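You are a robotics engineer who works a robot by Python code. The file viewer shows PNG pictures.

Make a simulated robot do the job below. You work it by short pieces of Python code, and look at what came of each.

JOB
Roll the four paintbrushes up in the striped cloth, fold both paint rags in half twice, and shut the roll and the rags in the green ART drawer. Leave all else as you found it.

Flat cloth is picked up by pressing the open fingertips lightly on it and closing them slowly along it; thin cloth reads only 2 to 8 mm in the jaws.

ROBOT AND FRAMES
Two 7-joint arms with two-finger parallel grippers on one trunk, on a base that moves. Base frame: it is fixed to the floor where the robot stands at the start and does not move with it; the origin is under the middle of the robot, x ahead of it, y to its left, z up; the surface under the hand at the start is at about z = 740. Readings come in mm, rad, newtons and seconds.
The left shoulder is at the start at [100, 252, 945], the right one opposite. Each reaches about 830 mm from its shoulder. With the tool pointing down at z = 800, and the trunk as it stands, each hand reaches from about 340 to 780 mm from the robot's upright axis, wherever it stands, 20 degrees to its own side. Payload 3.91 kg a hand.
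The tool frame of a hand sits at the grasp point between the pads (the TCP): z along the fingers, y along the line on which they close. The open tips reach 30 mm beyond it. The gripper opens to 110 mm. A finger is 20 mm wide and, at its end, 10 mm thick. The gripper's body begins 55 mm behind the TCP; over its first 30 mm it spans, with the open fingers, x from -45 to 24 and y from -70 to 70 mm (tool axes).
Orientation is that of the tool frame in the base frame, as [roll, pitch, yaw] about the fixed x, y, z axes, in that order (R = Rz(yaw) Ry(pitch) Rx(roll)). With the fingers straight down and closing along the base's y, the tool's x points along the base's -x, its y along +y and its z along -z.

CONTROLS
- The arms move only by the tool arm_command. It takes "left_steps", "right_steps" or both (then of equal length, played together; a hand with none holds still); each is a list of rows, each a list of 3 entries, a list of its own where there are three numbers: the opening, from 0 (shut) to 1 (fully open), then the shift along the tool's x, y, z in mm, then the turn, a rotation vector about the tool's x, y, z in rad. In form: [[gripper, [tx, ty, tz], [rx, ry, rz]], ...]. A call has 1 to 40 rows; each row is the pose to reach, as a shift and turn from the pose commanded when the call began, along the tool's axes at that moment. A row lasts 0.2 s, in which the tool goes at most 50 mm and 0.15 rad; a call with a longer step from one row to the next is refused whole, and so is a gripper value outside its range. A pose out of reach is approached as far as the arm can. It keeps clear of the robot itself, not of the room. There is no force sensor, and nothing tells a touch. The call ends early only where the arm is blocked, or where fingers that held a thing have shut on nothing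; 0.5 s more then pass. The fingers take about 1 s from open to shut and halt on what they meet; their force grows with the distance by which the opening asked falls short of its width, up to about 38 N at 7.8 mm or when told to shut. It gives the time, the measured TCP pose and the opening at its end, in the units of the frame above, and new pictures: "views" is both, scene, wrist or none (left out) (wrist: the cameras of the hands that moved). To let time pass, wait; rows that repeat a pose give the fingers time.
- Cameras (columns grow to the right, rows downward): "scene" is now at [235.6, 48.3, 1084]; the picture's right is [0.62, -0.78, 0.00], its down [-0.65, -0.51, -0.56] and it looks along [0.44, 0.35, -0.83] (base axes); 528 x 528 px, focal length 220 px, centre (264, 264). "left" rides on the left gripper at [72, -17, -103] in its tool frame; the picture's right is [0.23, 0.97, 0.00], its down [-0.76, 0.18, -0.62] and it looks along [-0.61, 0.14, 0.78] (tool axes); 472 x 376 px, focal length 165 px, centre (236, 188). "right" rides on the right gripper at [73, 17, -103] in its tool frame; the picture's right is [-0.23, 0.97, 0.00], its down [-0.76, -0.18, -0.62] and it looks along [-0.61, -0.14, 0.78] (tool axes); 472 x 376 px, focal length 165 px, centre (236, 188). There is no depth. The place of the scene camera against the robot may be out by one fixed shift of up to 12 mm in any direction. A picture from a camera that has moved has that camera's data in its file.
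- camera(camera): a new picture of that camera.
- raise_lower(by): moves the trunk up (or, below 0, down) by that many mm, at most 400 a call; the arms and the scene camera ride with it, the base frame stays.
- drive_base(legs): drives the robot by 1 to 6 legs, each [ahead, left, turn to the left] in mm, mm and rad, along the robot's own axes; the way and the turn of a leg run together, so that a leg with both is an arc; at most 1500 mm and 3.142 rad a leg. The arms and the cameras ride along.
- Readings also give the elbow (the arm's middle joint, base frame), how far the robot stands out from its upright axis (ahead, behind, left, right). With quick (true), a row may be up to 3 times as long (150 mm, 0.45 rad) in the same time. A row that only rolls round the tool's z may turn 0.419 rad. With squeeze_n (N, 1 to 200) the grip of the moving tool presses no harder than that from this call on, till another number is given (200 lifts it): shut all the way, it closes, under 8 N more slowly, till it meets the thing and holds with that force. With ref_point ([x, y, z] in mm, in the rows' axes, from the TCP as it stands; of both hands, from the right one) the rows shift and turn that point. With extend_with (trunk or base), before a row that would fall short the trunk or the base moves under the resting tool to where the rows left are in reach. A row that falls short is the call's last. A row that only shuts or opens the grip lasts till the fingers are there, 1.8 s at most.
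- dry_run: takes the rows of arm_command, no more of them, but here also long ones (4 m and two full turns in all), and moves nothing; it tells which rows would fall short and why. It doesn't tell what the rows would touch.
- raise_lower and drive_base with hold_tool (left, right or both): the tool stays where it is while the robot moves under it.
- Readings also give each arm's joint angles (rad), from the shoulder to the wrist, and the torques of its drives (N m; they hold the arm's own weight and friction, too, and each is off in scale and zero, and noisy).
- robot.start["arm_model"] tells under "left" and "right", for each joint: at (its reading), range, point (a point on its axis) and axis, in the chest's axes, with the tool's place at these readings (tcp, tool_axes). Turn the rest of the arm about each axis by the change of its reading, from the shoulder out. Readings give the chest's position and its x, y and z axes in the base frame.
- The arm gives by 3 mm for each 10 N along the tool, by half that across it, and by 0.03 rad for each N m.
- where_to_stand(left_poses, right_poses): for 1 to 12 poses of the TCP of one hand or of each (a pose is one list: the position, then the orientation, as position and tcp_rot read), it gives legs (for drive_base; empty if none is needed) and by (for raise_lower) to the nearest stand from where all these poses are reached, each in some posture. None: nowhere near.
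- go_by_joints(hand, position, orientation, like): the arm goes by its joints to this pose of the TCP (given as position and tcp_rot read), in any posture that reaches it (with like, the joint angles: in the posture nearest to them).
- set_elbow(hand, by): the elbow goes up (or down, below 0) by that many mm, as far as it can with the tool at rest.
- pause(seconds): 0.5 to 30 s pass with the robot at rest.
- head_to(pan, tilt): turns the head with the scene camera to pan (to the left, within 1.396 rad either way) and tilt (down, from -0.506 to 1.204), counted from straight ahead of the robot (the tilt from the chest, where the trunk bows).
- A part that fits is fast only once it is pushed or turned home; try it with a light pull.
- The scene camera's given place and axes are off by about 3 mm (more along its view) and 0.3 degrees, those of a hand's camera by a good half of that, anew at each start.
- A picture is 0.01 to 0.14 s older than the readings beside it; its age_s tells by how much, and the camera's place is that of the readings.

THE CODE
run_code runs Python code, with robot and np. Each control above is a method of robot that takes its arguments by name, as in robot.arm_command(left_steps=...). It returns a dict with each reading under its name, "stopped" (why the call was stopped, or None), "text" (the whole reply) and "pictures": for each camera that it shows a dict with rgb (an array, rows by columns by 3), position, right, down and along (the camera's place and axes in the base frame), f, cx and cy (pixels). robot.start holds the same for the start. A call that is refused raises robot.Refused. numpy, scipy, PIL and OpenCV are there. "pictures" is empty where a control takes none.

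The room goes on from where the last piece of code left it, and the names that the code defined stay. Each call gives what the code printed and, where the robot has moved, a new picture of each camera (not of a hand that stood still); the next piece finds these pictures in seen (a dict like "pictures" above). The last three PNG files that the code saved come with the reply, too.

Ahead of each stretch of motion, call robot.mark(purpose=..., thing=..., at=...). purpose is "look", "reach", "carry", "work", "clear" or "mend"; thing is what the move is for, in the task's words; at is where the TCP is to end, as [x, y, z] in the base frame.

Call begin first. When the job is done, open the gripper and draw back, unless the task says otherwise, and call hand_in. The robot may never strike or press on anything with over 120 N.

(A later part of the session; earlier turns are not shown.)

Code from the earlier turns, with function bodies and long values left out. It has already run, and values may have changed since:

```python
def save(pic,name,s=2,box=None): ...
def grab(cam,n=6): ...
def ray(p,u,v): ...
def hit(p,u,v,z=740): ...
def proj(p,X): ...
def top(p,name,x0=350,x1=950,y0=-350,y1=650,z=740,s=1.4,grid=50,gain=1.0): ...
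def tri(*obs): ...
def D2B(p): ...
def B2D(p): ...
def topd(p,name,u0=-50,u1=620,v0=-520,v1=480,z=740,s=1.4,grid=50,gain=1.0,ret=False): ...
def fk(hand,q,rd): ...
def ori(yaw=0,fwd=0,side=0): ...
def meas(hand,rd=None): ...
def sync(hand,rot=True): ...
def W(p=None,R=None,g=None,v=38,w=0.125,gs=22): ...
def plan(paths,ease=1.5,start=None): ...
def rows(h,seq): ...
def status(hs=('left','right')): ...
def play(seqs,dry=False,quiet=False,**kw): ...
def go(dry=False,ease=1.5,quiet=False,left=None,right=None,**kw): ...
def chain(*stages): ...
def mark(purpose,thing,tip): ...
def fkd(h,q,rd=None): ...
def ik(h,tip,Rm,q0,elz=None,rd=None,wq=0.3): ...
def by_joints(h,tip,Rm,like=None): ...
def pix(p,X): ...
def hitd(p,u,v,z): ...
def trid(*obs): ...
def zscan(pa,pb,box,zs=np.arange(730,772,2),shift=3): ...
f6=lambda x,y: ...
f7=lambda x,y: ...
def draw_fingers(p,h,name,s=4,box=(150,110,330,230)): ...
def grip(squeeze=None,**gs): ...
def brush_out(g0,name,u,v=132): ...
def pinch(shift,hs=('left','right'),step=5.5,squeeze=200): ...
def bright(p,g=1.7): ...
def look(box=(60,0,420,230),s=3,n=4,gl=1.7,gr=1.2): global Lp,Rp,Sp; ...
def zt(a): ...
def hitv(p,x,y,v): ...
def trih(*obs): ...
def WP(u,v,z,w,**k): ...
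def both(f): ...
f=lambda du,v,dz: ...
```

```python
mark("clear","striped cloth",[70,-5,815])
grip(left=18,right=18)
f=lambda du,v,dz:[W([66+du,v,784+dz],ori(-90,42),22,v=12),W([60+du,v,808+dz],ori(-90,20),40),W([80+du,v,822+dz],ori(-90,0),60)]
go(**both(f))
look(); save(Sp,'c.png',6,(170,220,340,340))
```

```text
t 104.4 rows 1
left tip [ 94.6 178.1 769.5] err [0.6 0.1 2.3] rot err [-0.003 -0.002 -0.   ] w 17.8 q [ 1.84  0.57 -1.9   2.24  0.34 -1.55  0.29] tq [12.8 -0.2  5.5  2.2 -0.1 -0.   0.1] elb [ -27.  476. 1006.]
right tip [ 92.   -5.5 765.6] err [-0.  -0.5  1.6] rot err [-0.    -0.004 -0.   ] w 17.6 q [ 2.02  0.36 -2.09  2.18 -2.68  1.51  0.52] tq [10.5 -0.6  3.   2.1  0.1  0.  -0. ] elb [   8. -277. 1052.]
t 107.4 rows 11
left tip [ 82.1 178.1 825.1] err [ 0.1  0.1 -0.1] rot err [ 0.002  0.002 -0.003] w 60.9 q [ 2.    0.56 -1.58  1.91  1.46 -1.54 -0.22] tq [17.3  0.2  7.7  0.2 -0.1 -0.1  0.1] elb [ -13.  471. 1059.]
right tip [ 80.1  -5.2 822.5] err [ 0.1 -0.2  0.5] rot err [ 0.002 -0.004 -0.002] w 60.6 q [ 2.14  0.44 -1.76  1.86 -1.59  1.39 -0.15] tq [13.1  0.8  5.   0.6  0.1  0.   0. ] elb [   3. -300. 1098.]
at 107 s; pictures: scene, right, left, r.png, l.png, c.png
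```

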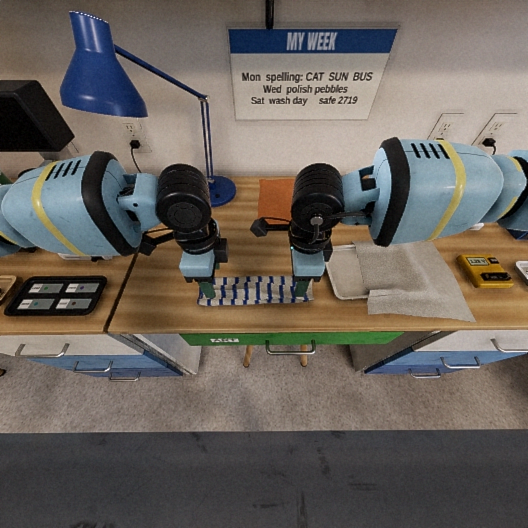

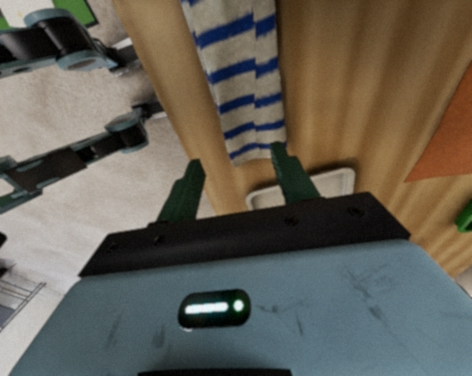

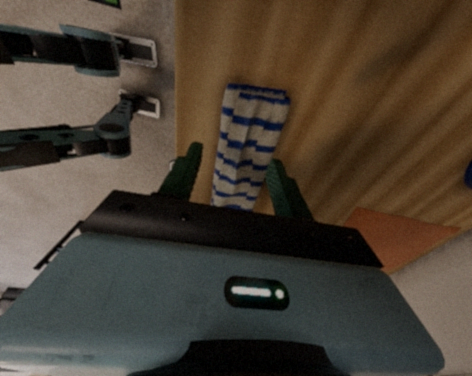

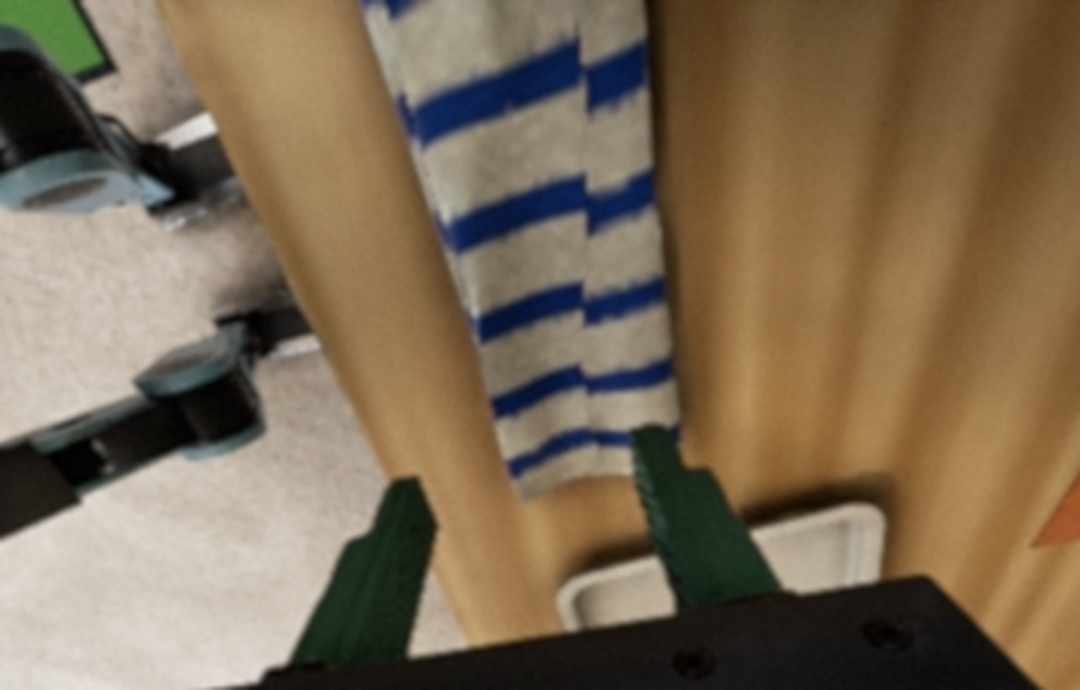

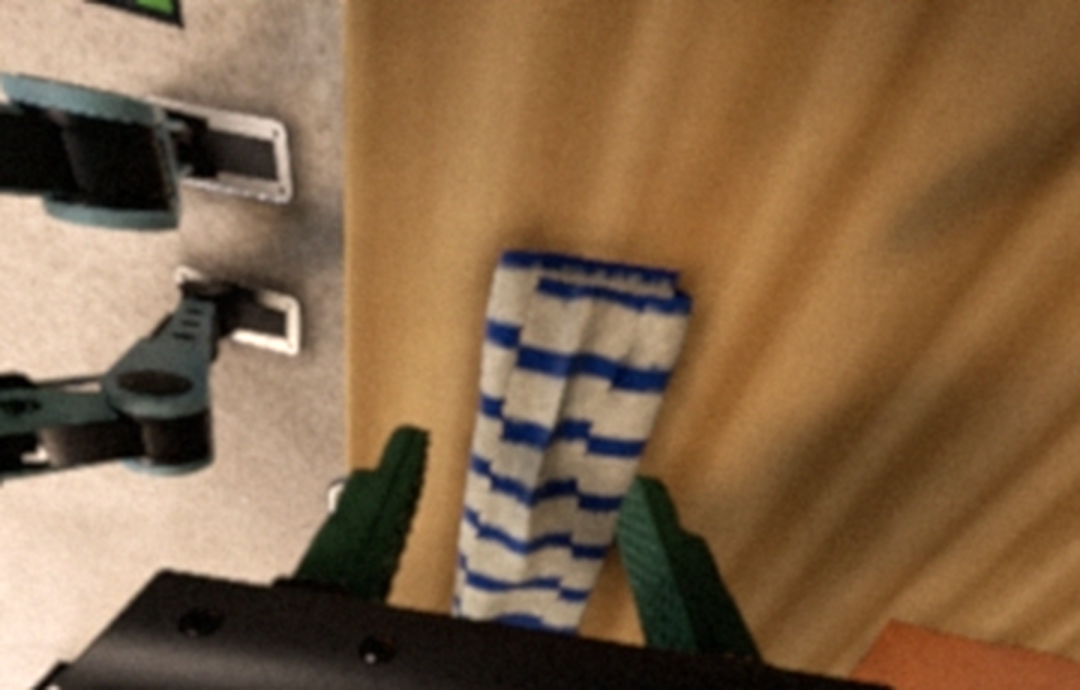

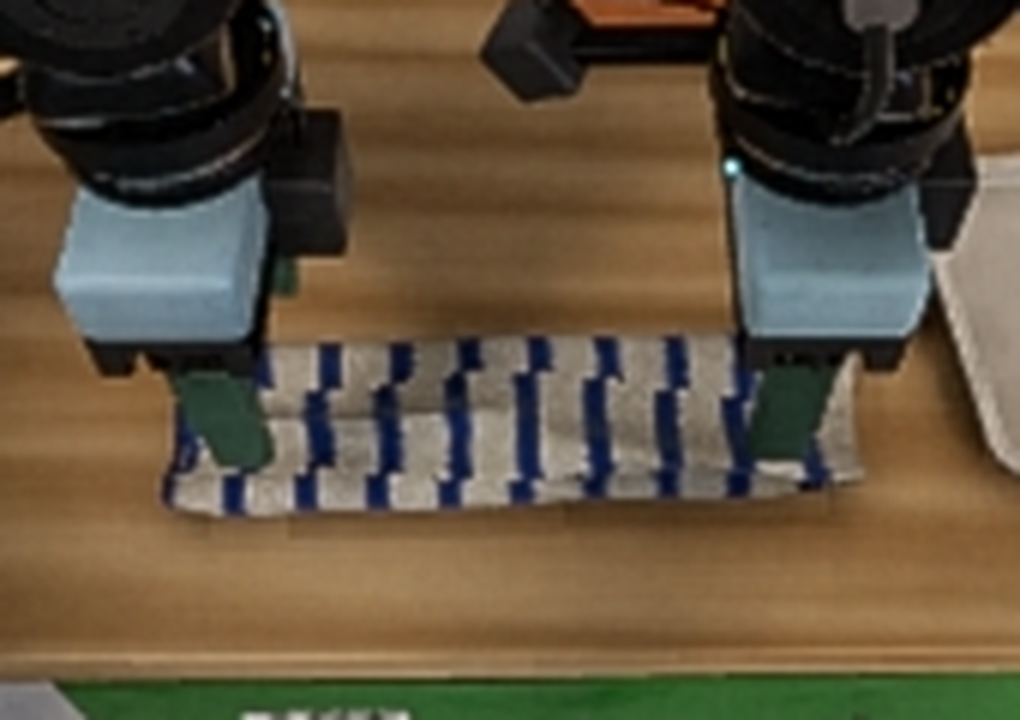

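```python
Rp=grab('right',10); Lp=grab('left',14); Sp=grab('scene',10)
topd(Rp,'a.png',u0=30,u1=170,v0=-80,v1=150,z=758,s=5,grid=10,gain=1.3); topd(Lp,'b.png',u0=30,u1=170,v0=60,v1=260,z=761,s=5,grid=10,gain=1.8); topd(Sp,'c.png',u0=30,u1=170,v0=-70,v1=250,z=760,s=4.2,grid=10)
```

```text
at 107 s; pictures: a.png, b.png, c.png
```

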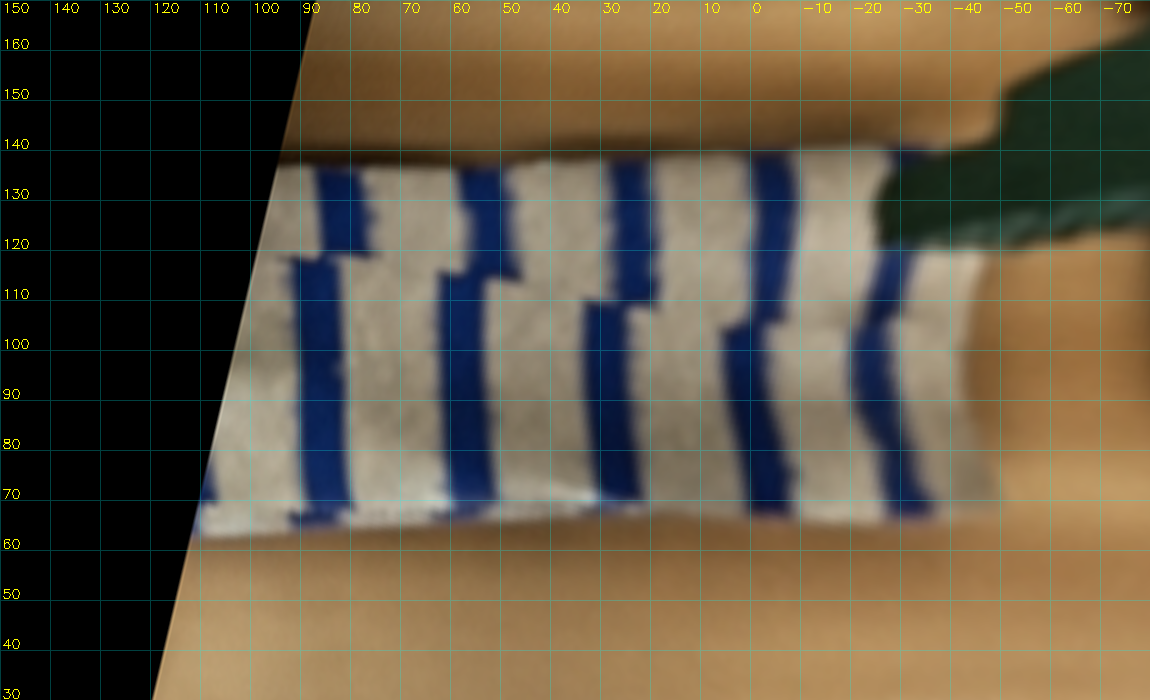

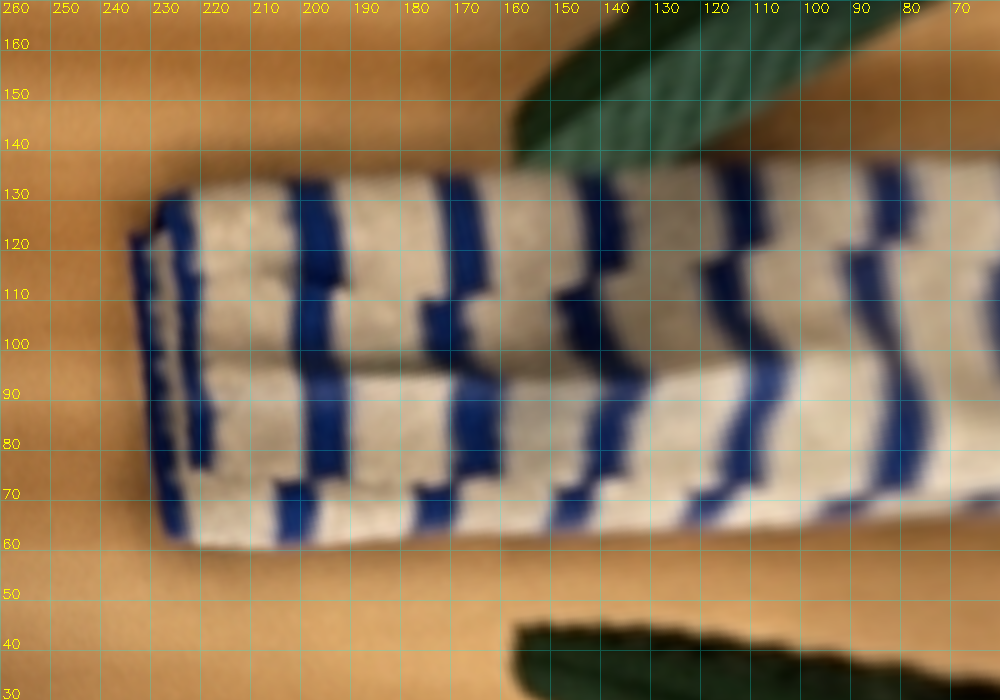

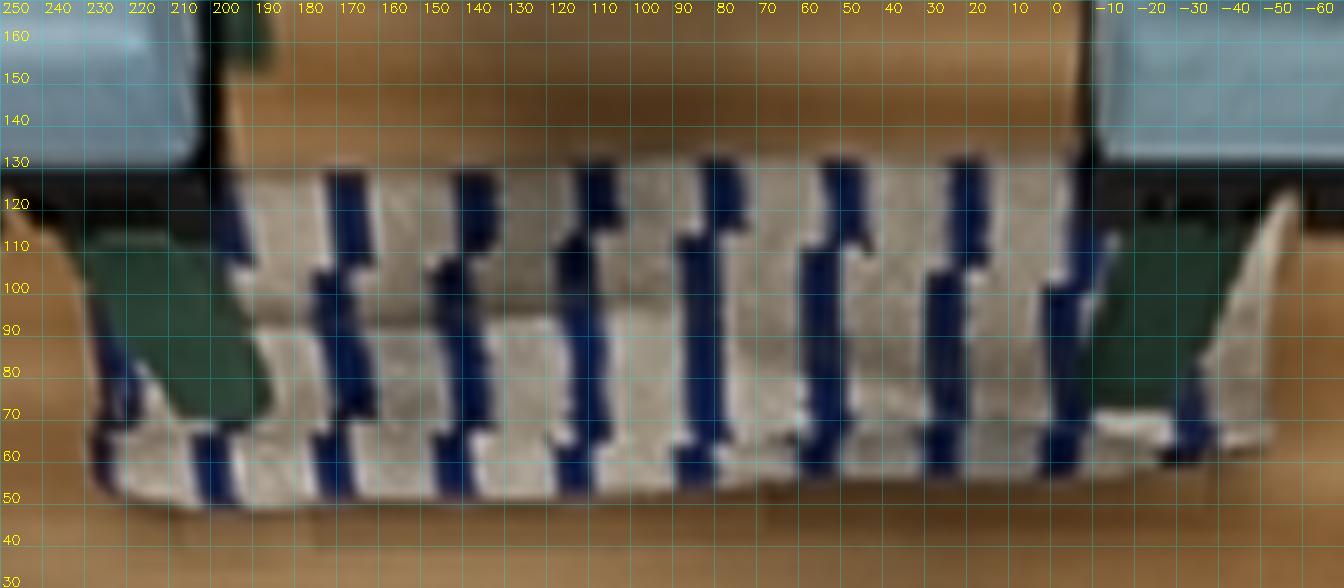

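```python
def both2(f): return dict(left=f(2,168,3.2),right=f(0,0,0))
f=lambda du,v,dz:[W([120+du,v,775+dz],g=0,gs=25),W([120+du,v,755+dz],v=8)]
res=go(dry=True,**both2(f))
if 'short' not in res['text']:
    mark("mend","striped cloth roll",[120,0,755])
    go(**both2(f))
    look()
```

```text
7 rows; every row is in reach
t 109.2 rows 7
left tip [122.1 168.3 758. ] err [ 0.1  0.3 -0.2] rot err [ 0.002  0.004 -0.001] w 0.0 q [ 1.89  0.47 -1.63  1.68  1.37 -1.44 -0.35] tq [18.4 -0.5  8.   0.4 -0.  -0.1  0.1] elb [  -6.  445. 1024.]
right tip [120.6  -0.2 755. ] err [ 0.6 -0.2  0. ] rot err [-0.    -0.002 -0.002] w 0.0 q [ 2.02  0.37 -1.81  1.64 -1.67  1.31 -0.28] tq [14.2  0.9  4.   0.1  0.1 -0.1  0.1] elb [   9. -276. 1058.]
at 109 s; pictures: scene, right, left, r.png, l.png
```

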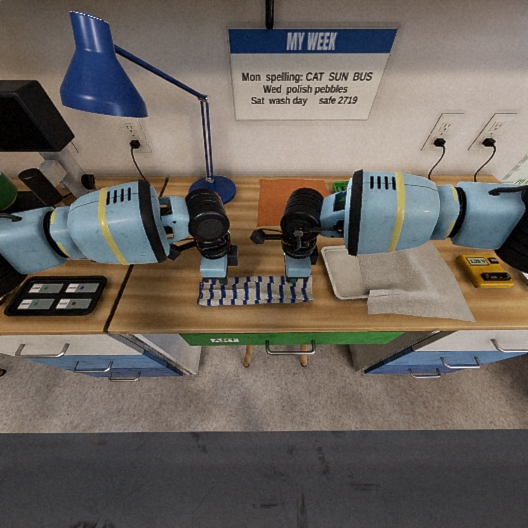

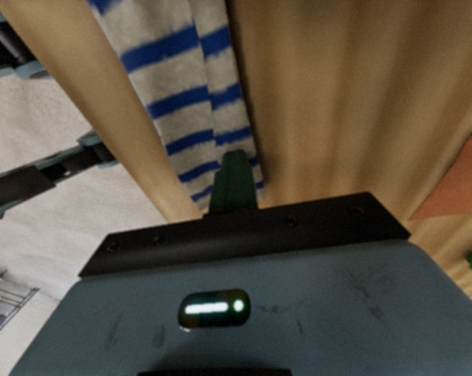

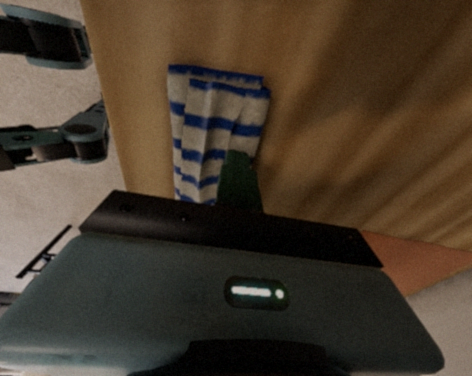

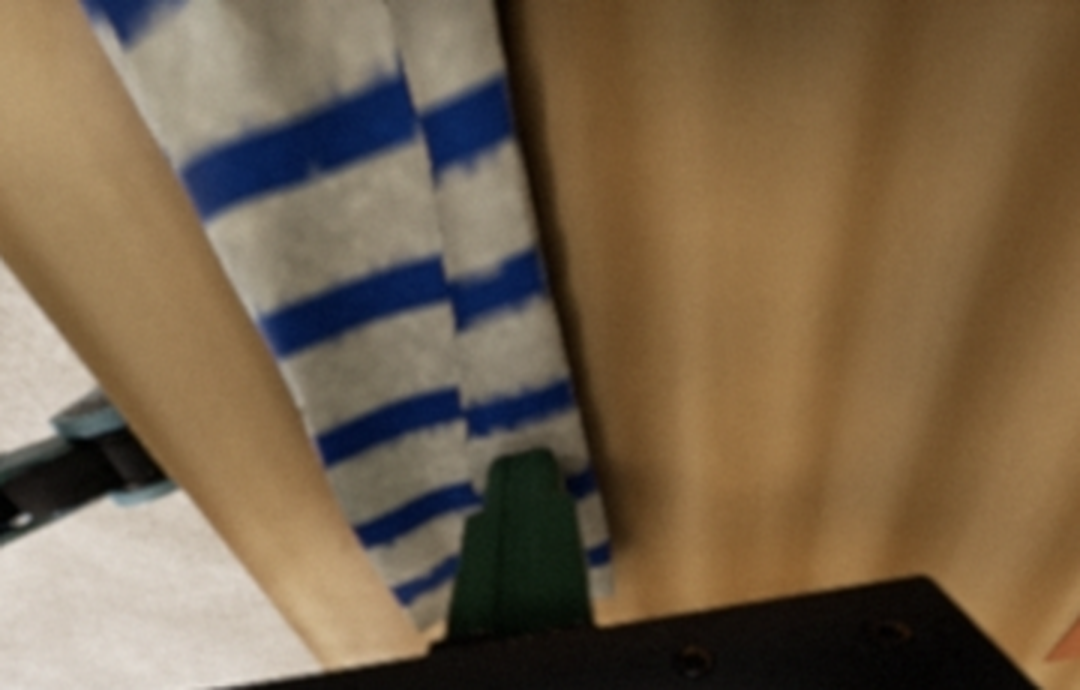

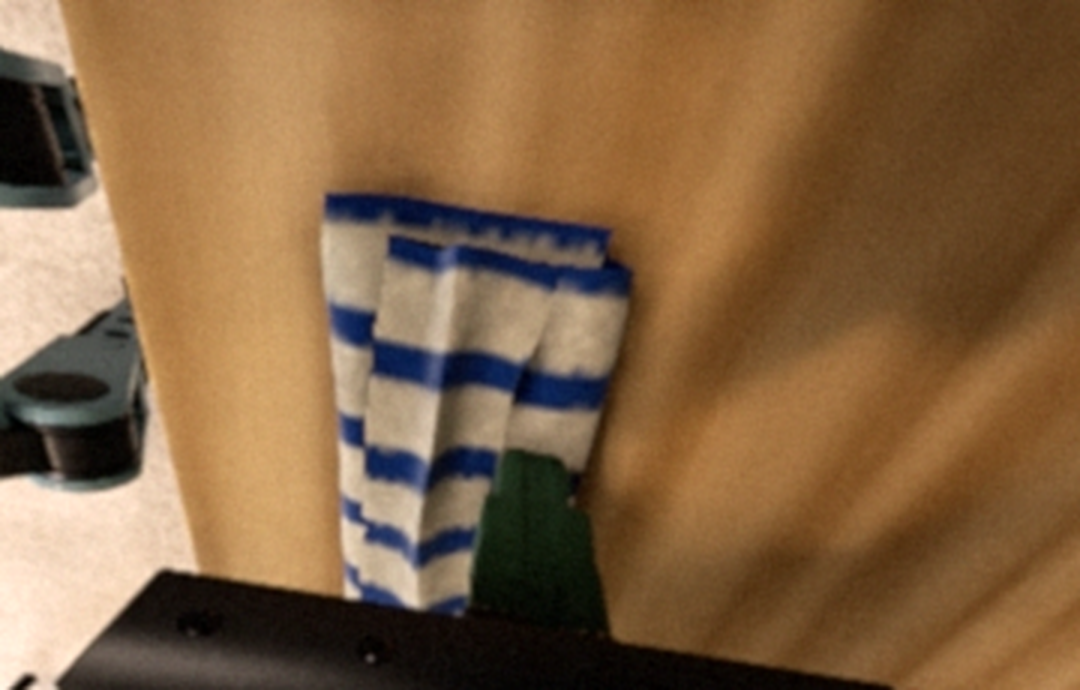

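```python
go(ease=0.5,**both2(lambda du,v,dz:[W([120+du,v,752.5+dz],v=8)]))
look()
```

```text
t 109.9 rows 1
left tip [122.1 168.2 756.3] err [0.1 0.2 0.6] rot err [ 0.002  0.004 -0.003] w 0.0 q [ 1.89  0.47 -1.63  1.68  1.36 -1.44 -0.35] tq [18.7 -0.4  7.8  0.3  0.1 -0.1  0. ] elb [  -7.  444. 1023.]
right tip [120.6  -0.4 752.7] err [ 0.6 -0.4  0.2] rot err [-0.    -0.002 -0.002] w 0.0 q [ 2.02  0.37 -1.81  1.63 -1.67  1.3  -0.28] tq [13.   0.3  4.2  0.2  0.1 -0.1 -0. ] elb [   9. -276. 1056.]
at 110 s; pictures: scene, r.png, l.png
```

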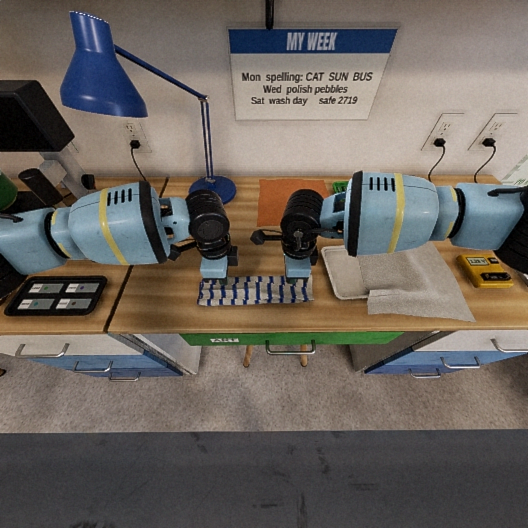

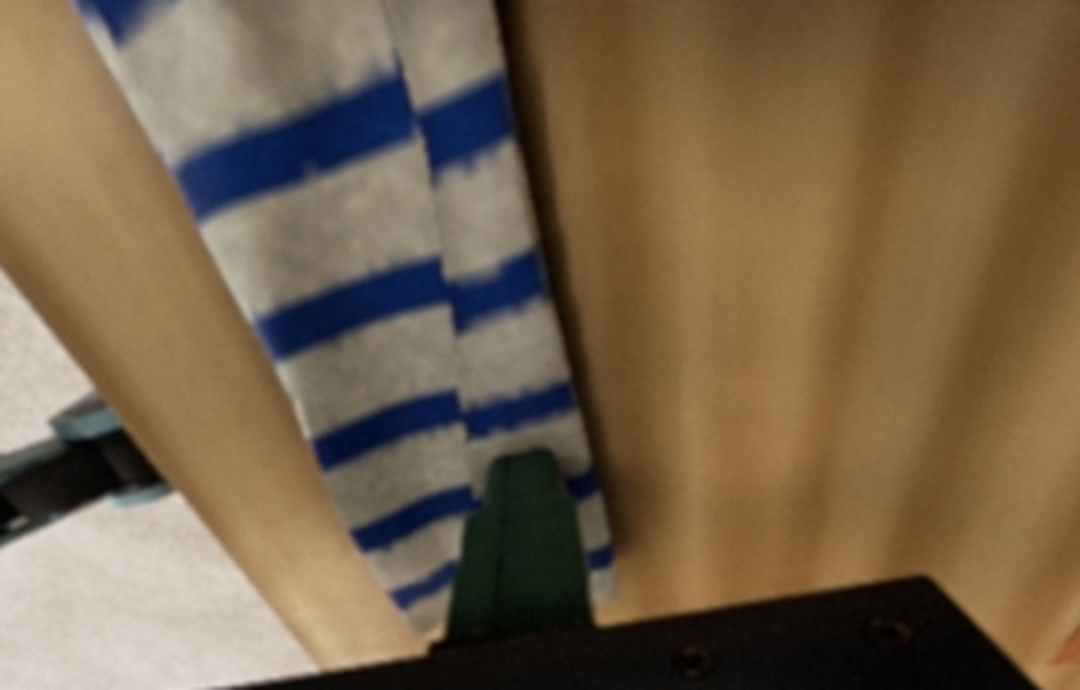

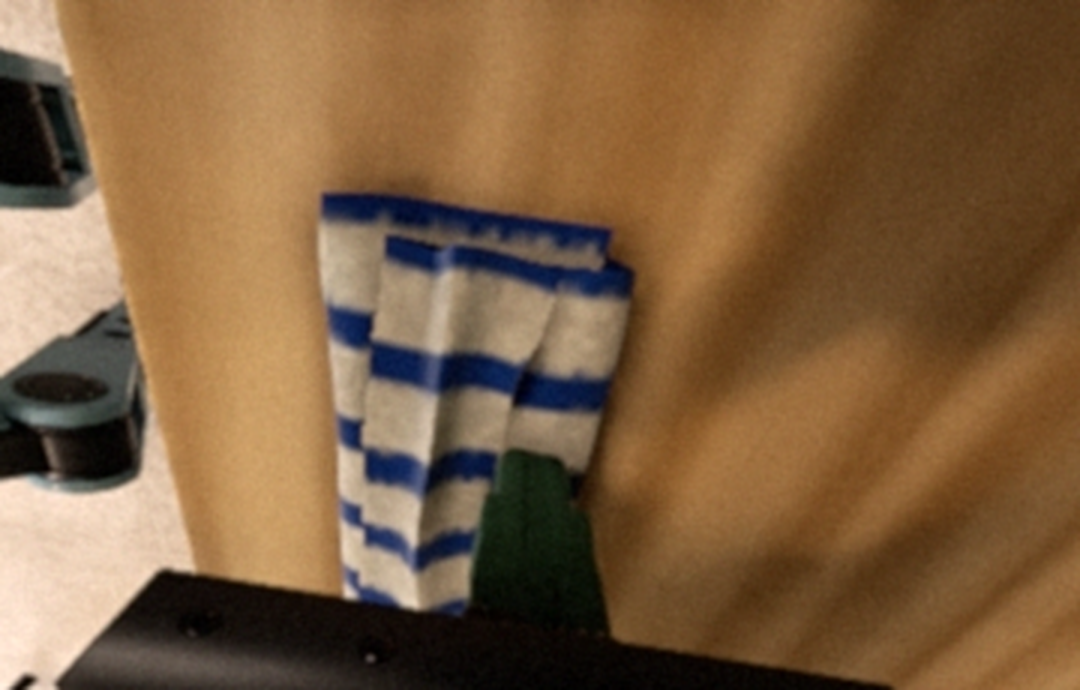

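```python
mark("mend","striped cloth roll",[80,0,752])
go(**both2(lambda du,v,dz:[W([115+du,v,751.7+dz],v=8),W([80+du,v,751.7+dz],v=9)]))
look(); save(Sp,'c.png',6,(170,220,340,340))
```

```text
t 111.6 rows 7
left tip [ 82.4 168.7 755.8] err [0.4 0.7 0.9] rot err [-0.    -0.    -0.002] w 0.0 q [ 1.88  0.52 -1.65  1.84  1.33 -1.44 -0.22] tq [16.   0.1  6.9  0.9  0.3 -0.3  0.1] elb [ -13.  458. 1023.]
right tip [ 80.2  -0.4 752.7] err [ 0.2 -0.4  1. ] rot err [ 0.002 -0.004 -0.002] w 0.0 q [ 2.02  0.4  -1.83  1.79 -1.72  1.31 -0.15] tq [11.8  0.   4.1  0.9  0.2 -0.   0.1] elb [   5. -288. 1057.]
at 112 s; pictures: scene, right, left, r.png, l.png, c.png
```

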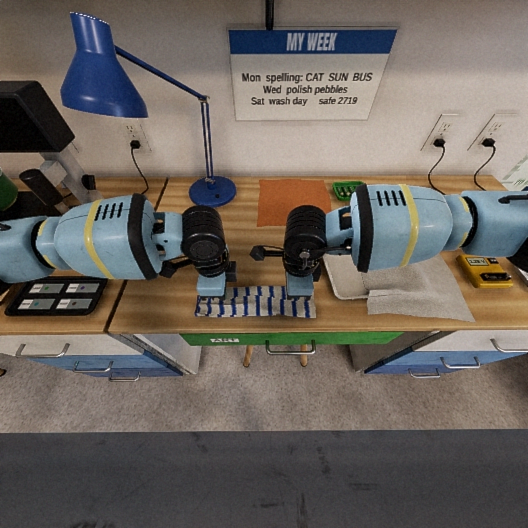

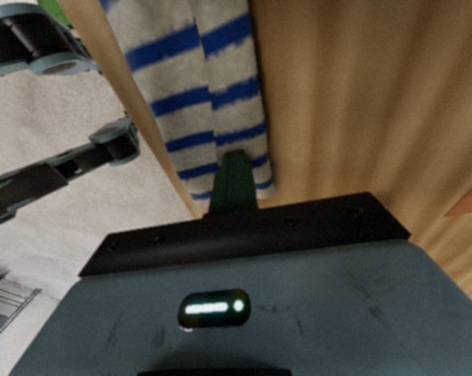

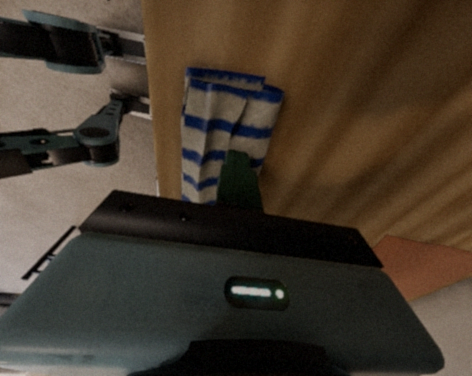

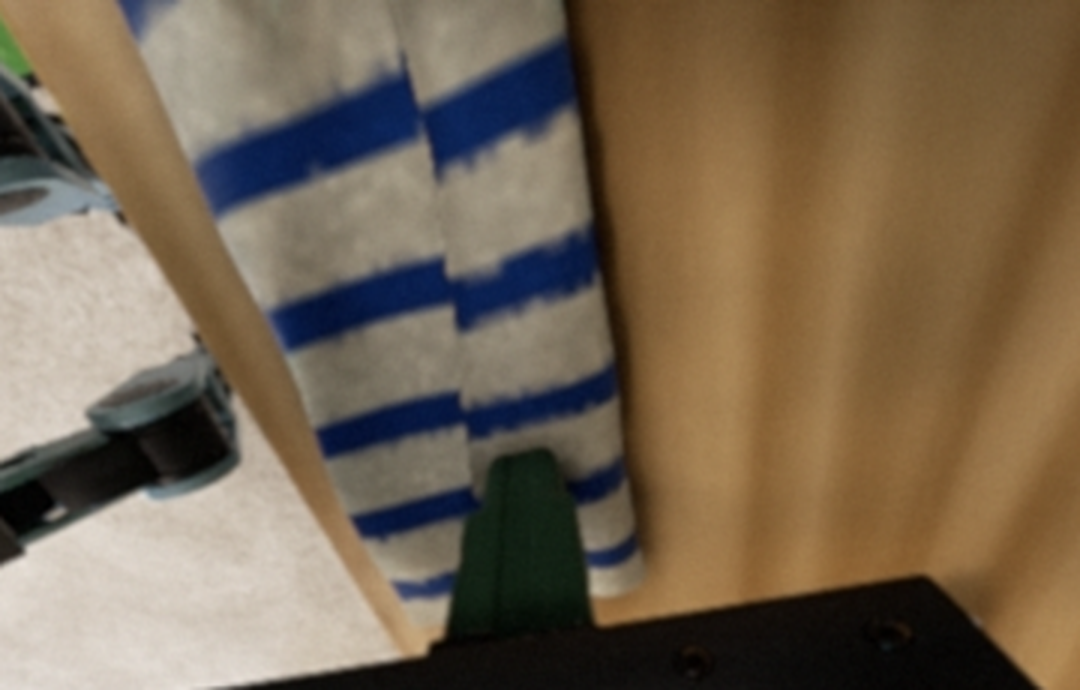

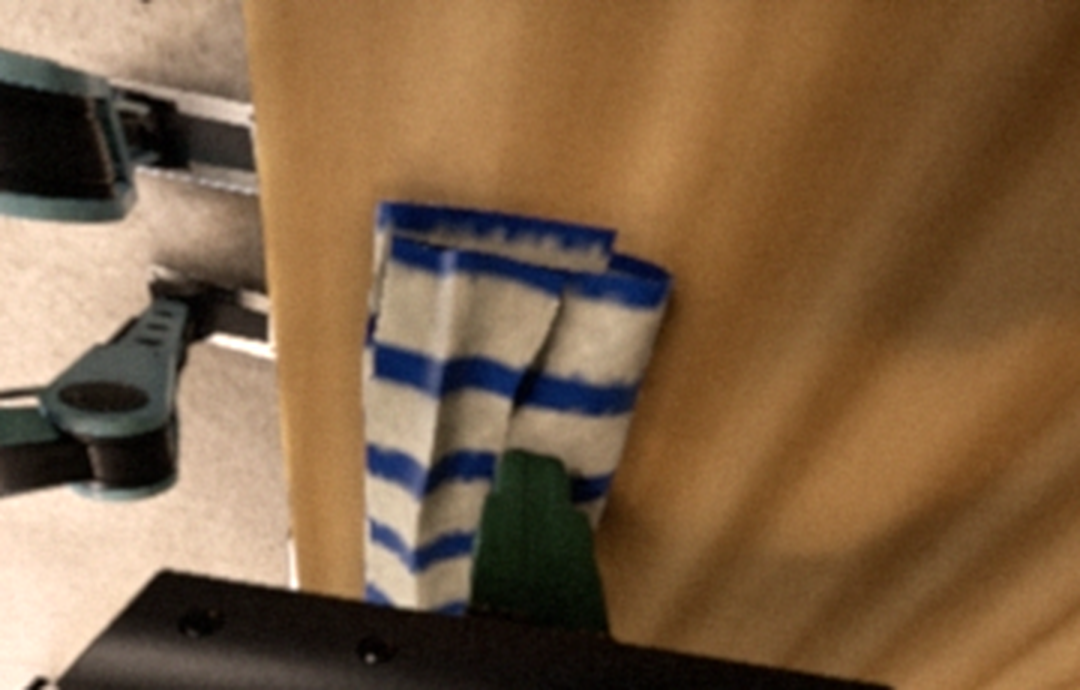

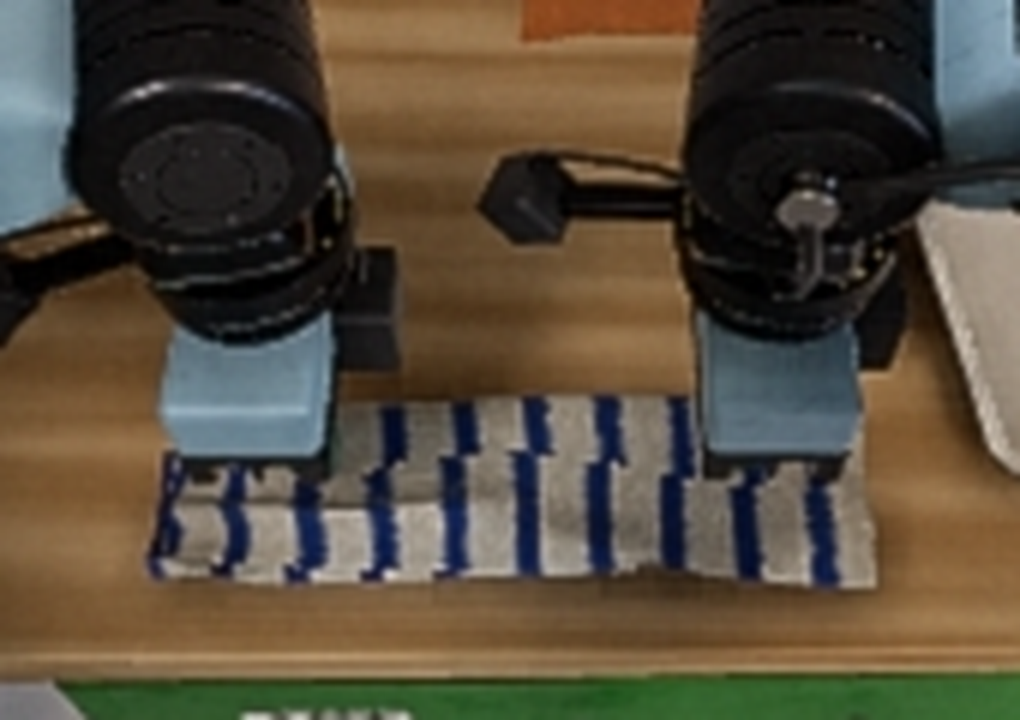

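```python
mark("mend","striped cloth hem",[48,168,758])
go(left=[W([83,168,757.6],v=4),W([50,168,757.8],v=8)])
look(); save(Sp,'c.png',6,(170,220,340,340))
```

```text
t 113.3 rows 7
left tip [ 50.  168.5 758.1] err [0.  0.5 0.3] rot err [-0.    -0.    -0.002] w 0.0 q [ 1.87  0.54 -1.66  1.96  1.31 -1.46 -0.13] tq [16.4 -0.1  7.8  0.8 -0.  -0.2  0.1] elb [ -18.  467. 1020.]
at 113 s; pictures: scene, left, r.png, l.png, c.png
```

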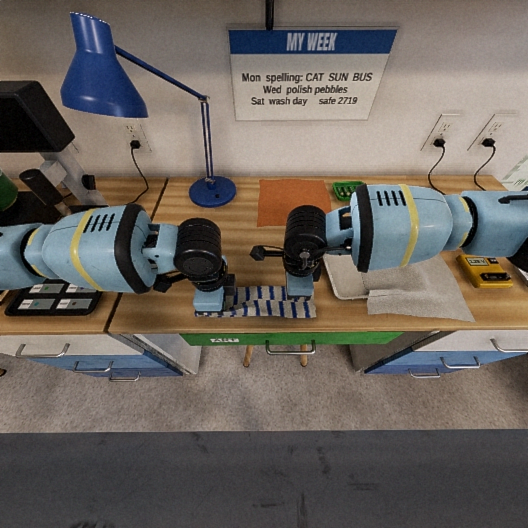

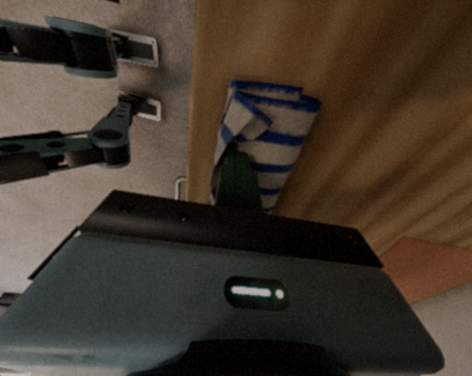

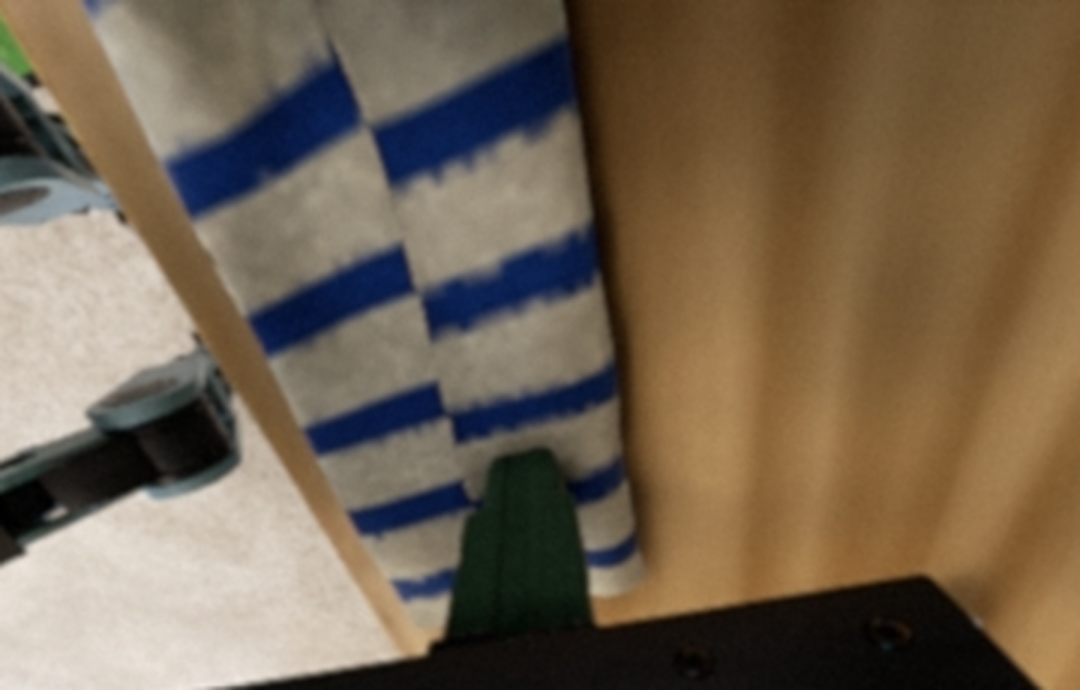

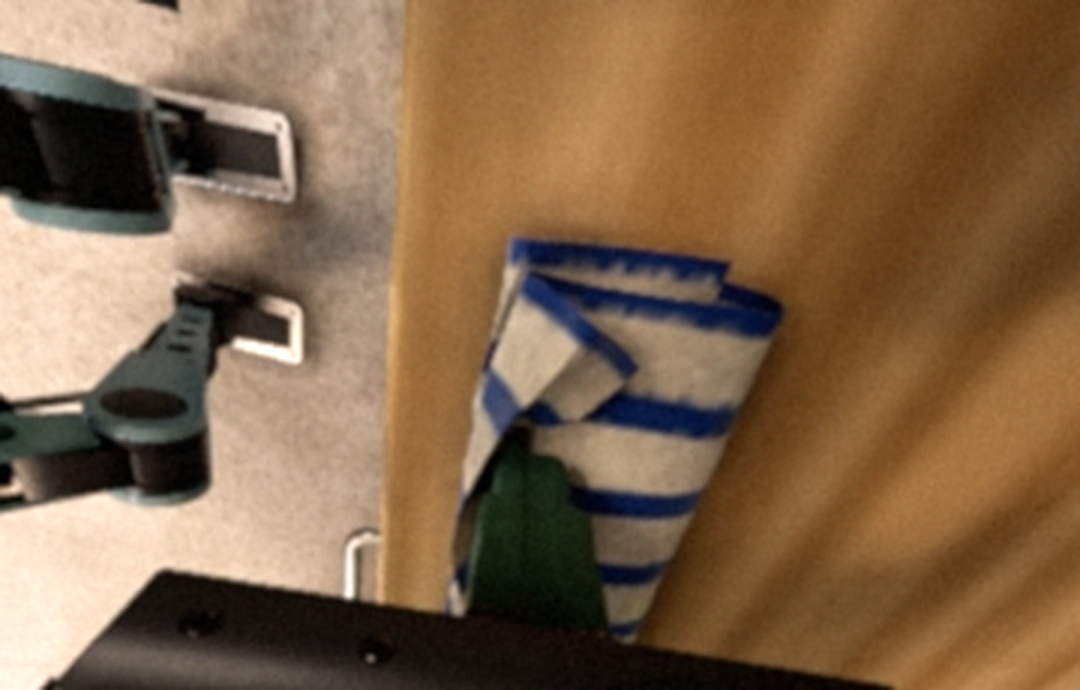

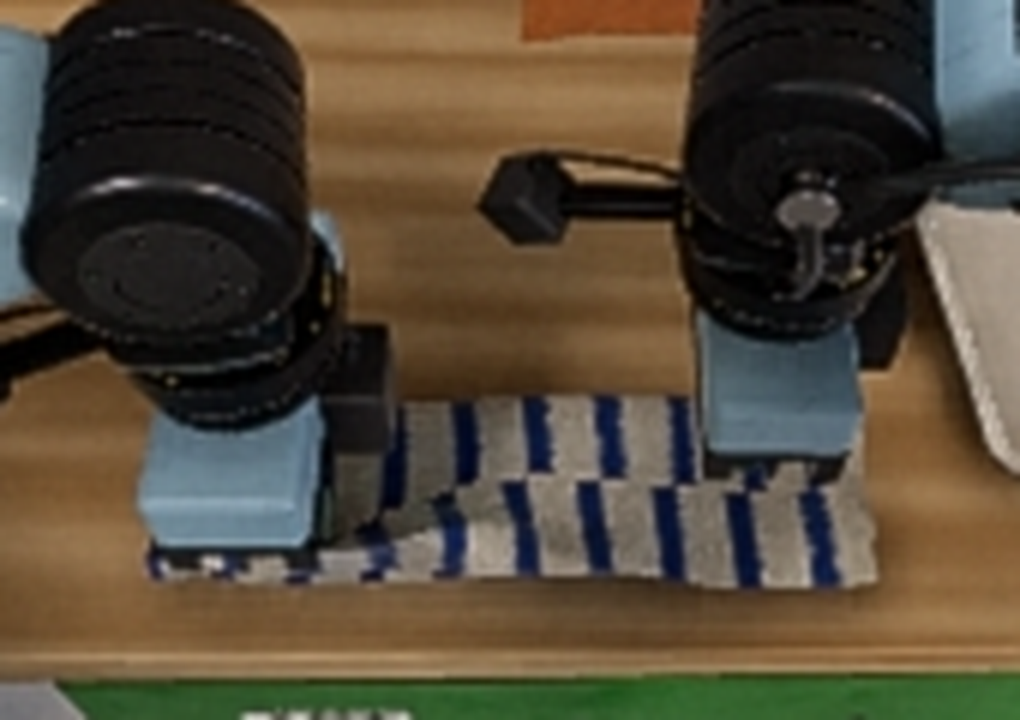

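```python
mark("mend","striped cloth hem",[45,0,754])
go(right=[W([81,0,754.2],v=4),W([45,0,754.4],v=8)])
look(); save(Sp,'c.png',6,(170,220,340,360))
```

```text
t 115.1 rows 7
right tip [ 45.1  -0.6 754.1] err [ 0.1 -0.6 -0.3] rot err [ 0.002 -0.002 -0.002] w 0.0 q [ 2.03  0.42 -1.85  1.92 -1.74  1.3  -0.04] tq [12.1  0.6  4.4  0.8  0.1  0.1  0.1] elb [   4. -294. 1060.]
at 115 s; pictures: scene, right, r.png, l.png, c.png
```

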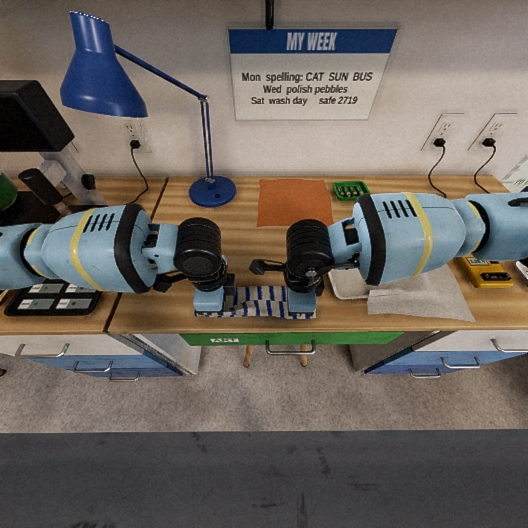

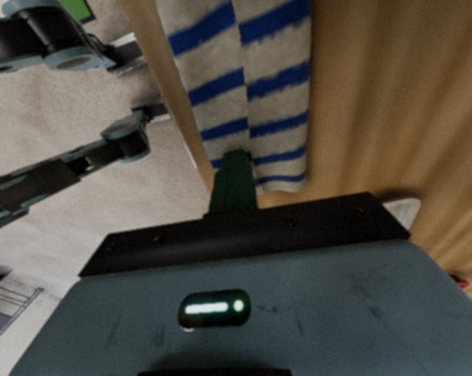

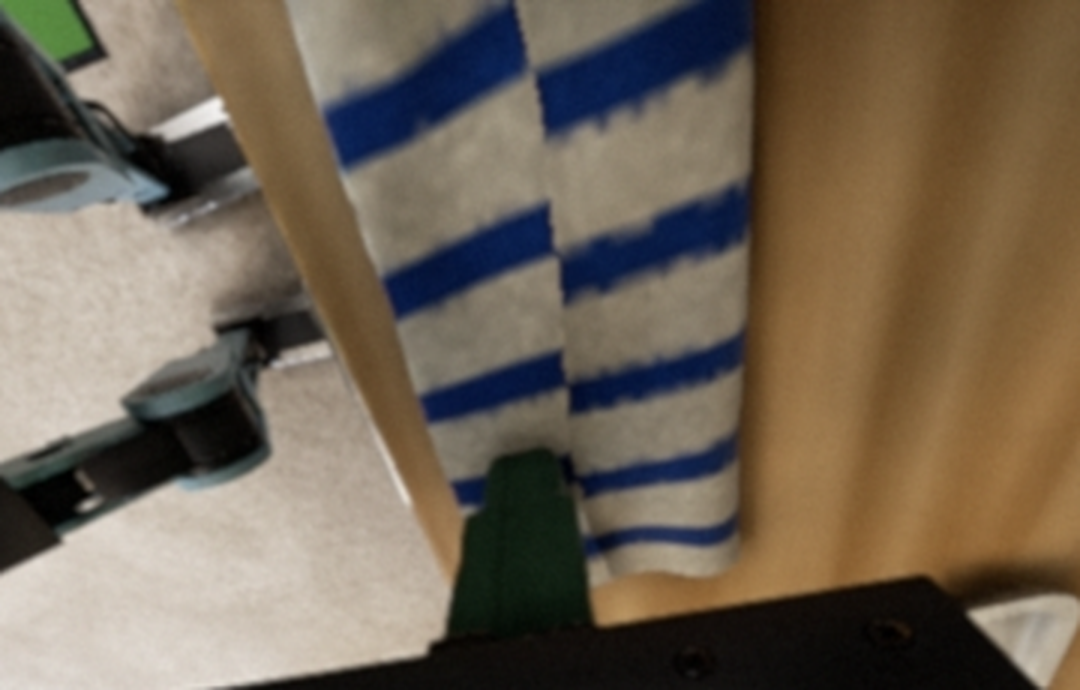

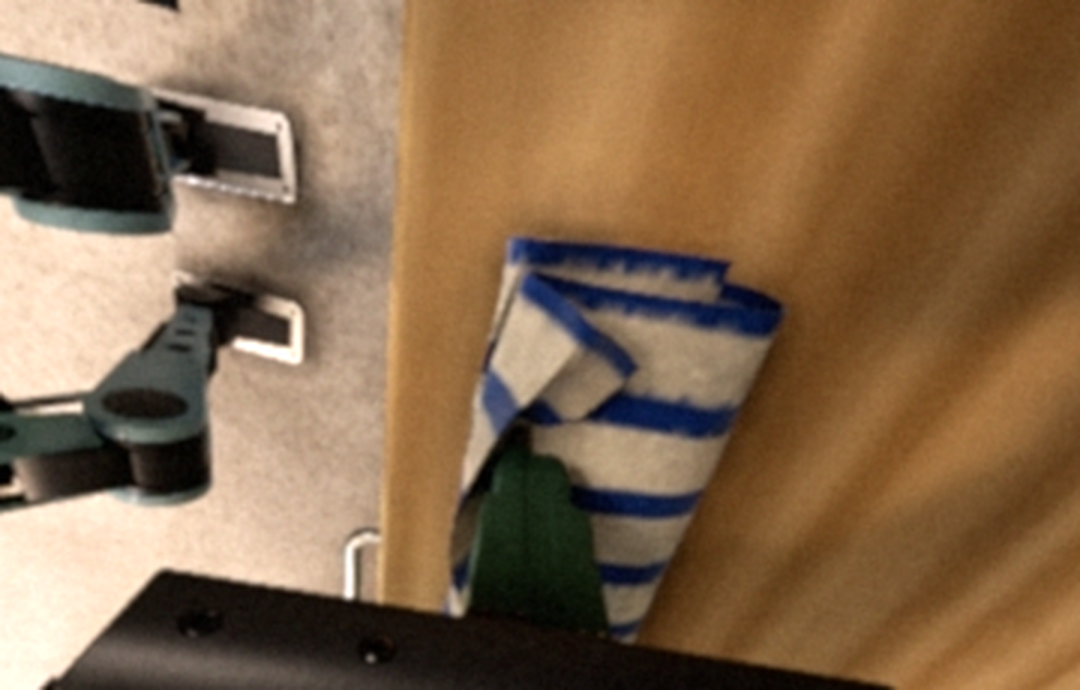

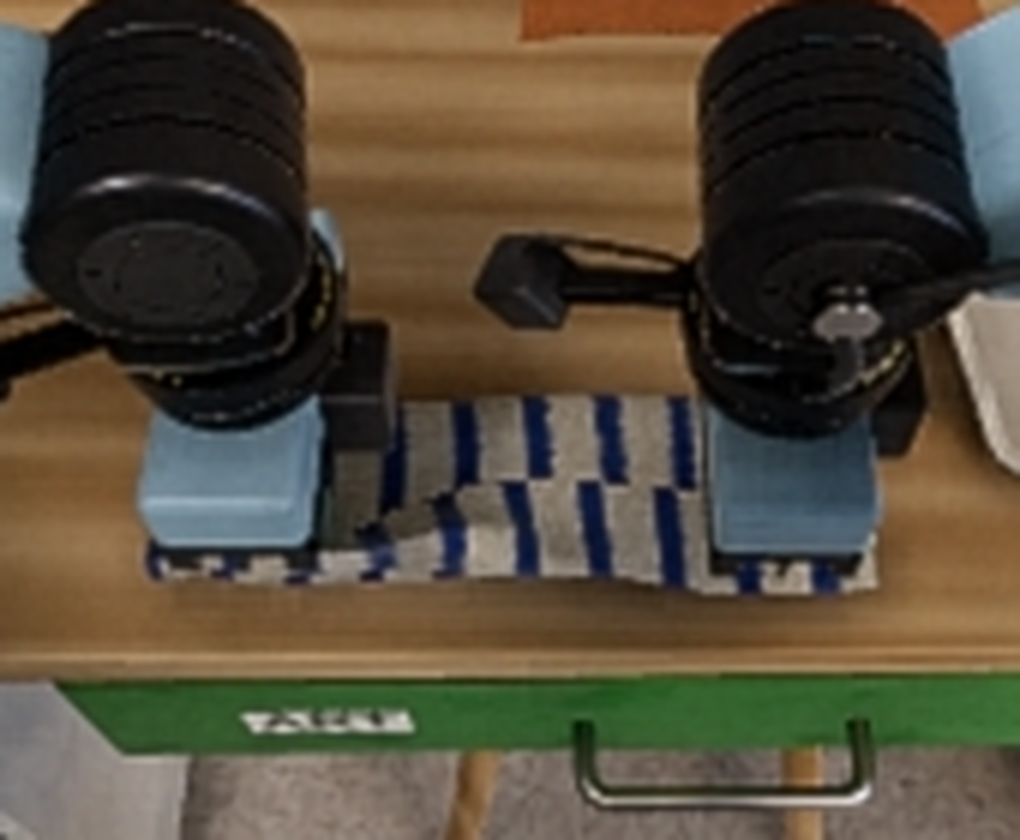

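```python
mark("mend","striped cloth hem",[20,160,758])
go(right=[W([46,-2,772],v=15),W([60,-100,810]),W([70,-230,830])],left=[W([50,168,758]),W([36,168,758],v=8),W([18,166,757],v=8)])
look(); save(Sp,'c.png',6,(170,240,340,360))
```

```text
t 117.4 rows 9
left tip [ 18.1 166.1 757.1] err [0.1 0.1 0.1] rot err [ 0.002  0.002 -0.002] w 0.0 q [ 1.87  0.55 -1.68  2.07  1.28 -1.47 -0.03] tq [16.3  0.2  7.6  1.2  0.1 -0.2  0.1] elb [ -19.  469. 1018.]
right tip [  70.  -230.6  830. ] err [-0.  -0.6  0. ] rot err [-0.003 -0.004 -0.   ] w 0.0 q [ 2.2   1.08 -1.81  2.05 -1.61  1.41 -0.6 ] tq [ 9.7 -0.9  4.8  0.2  0.1  0.1 -0. ] elb [-127. -463. 1100.]
at 118 s; pictures: scene, right, left, r.png, l.png, c.png
```

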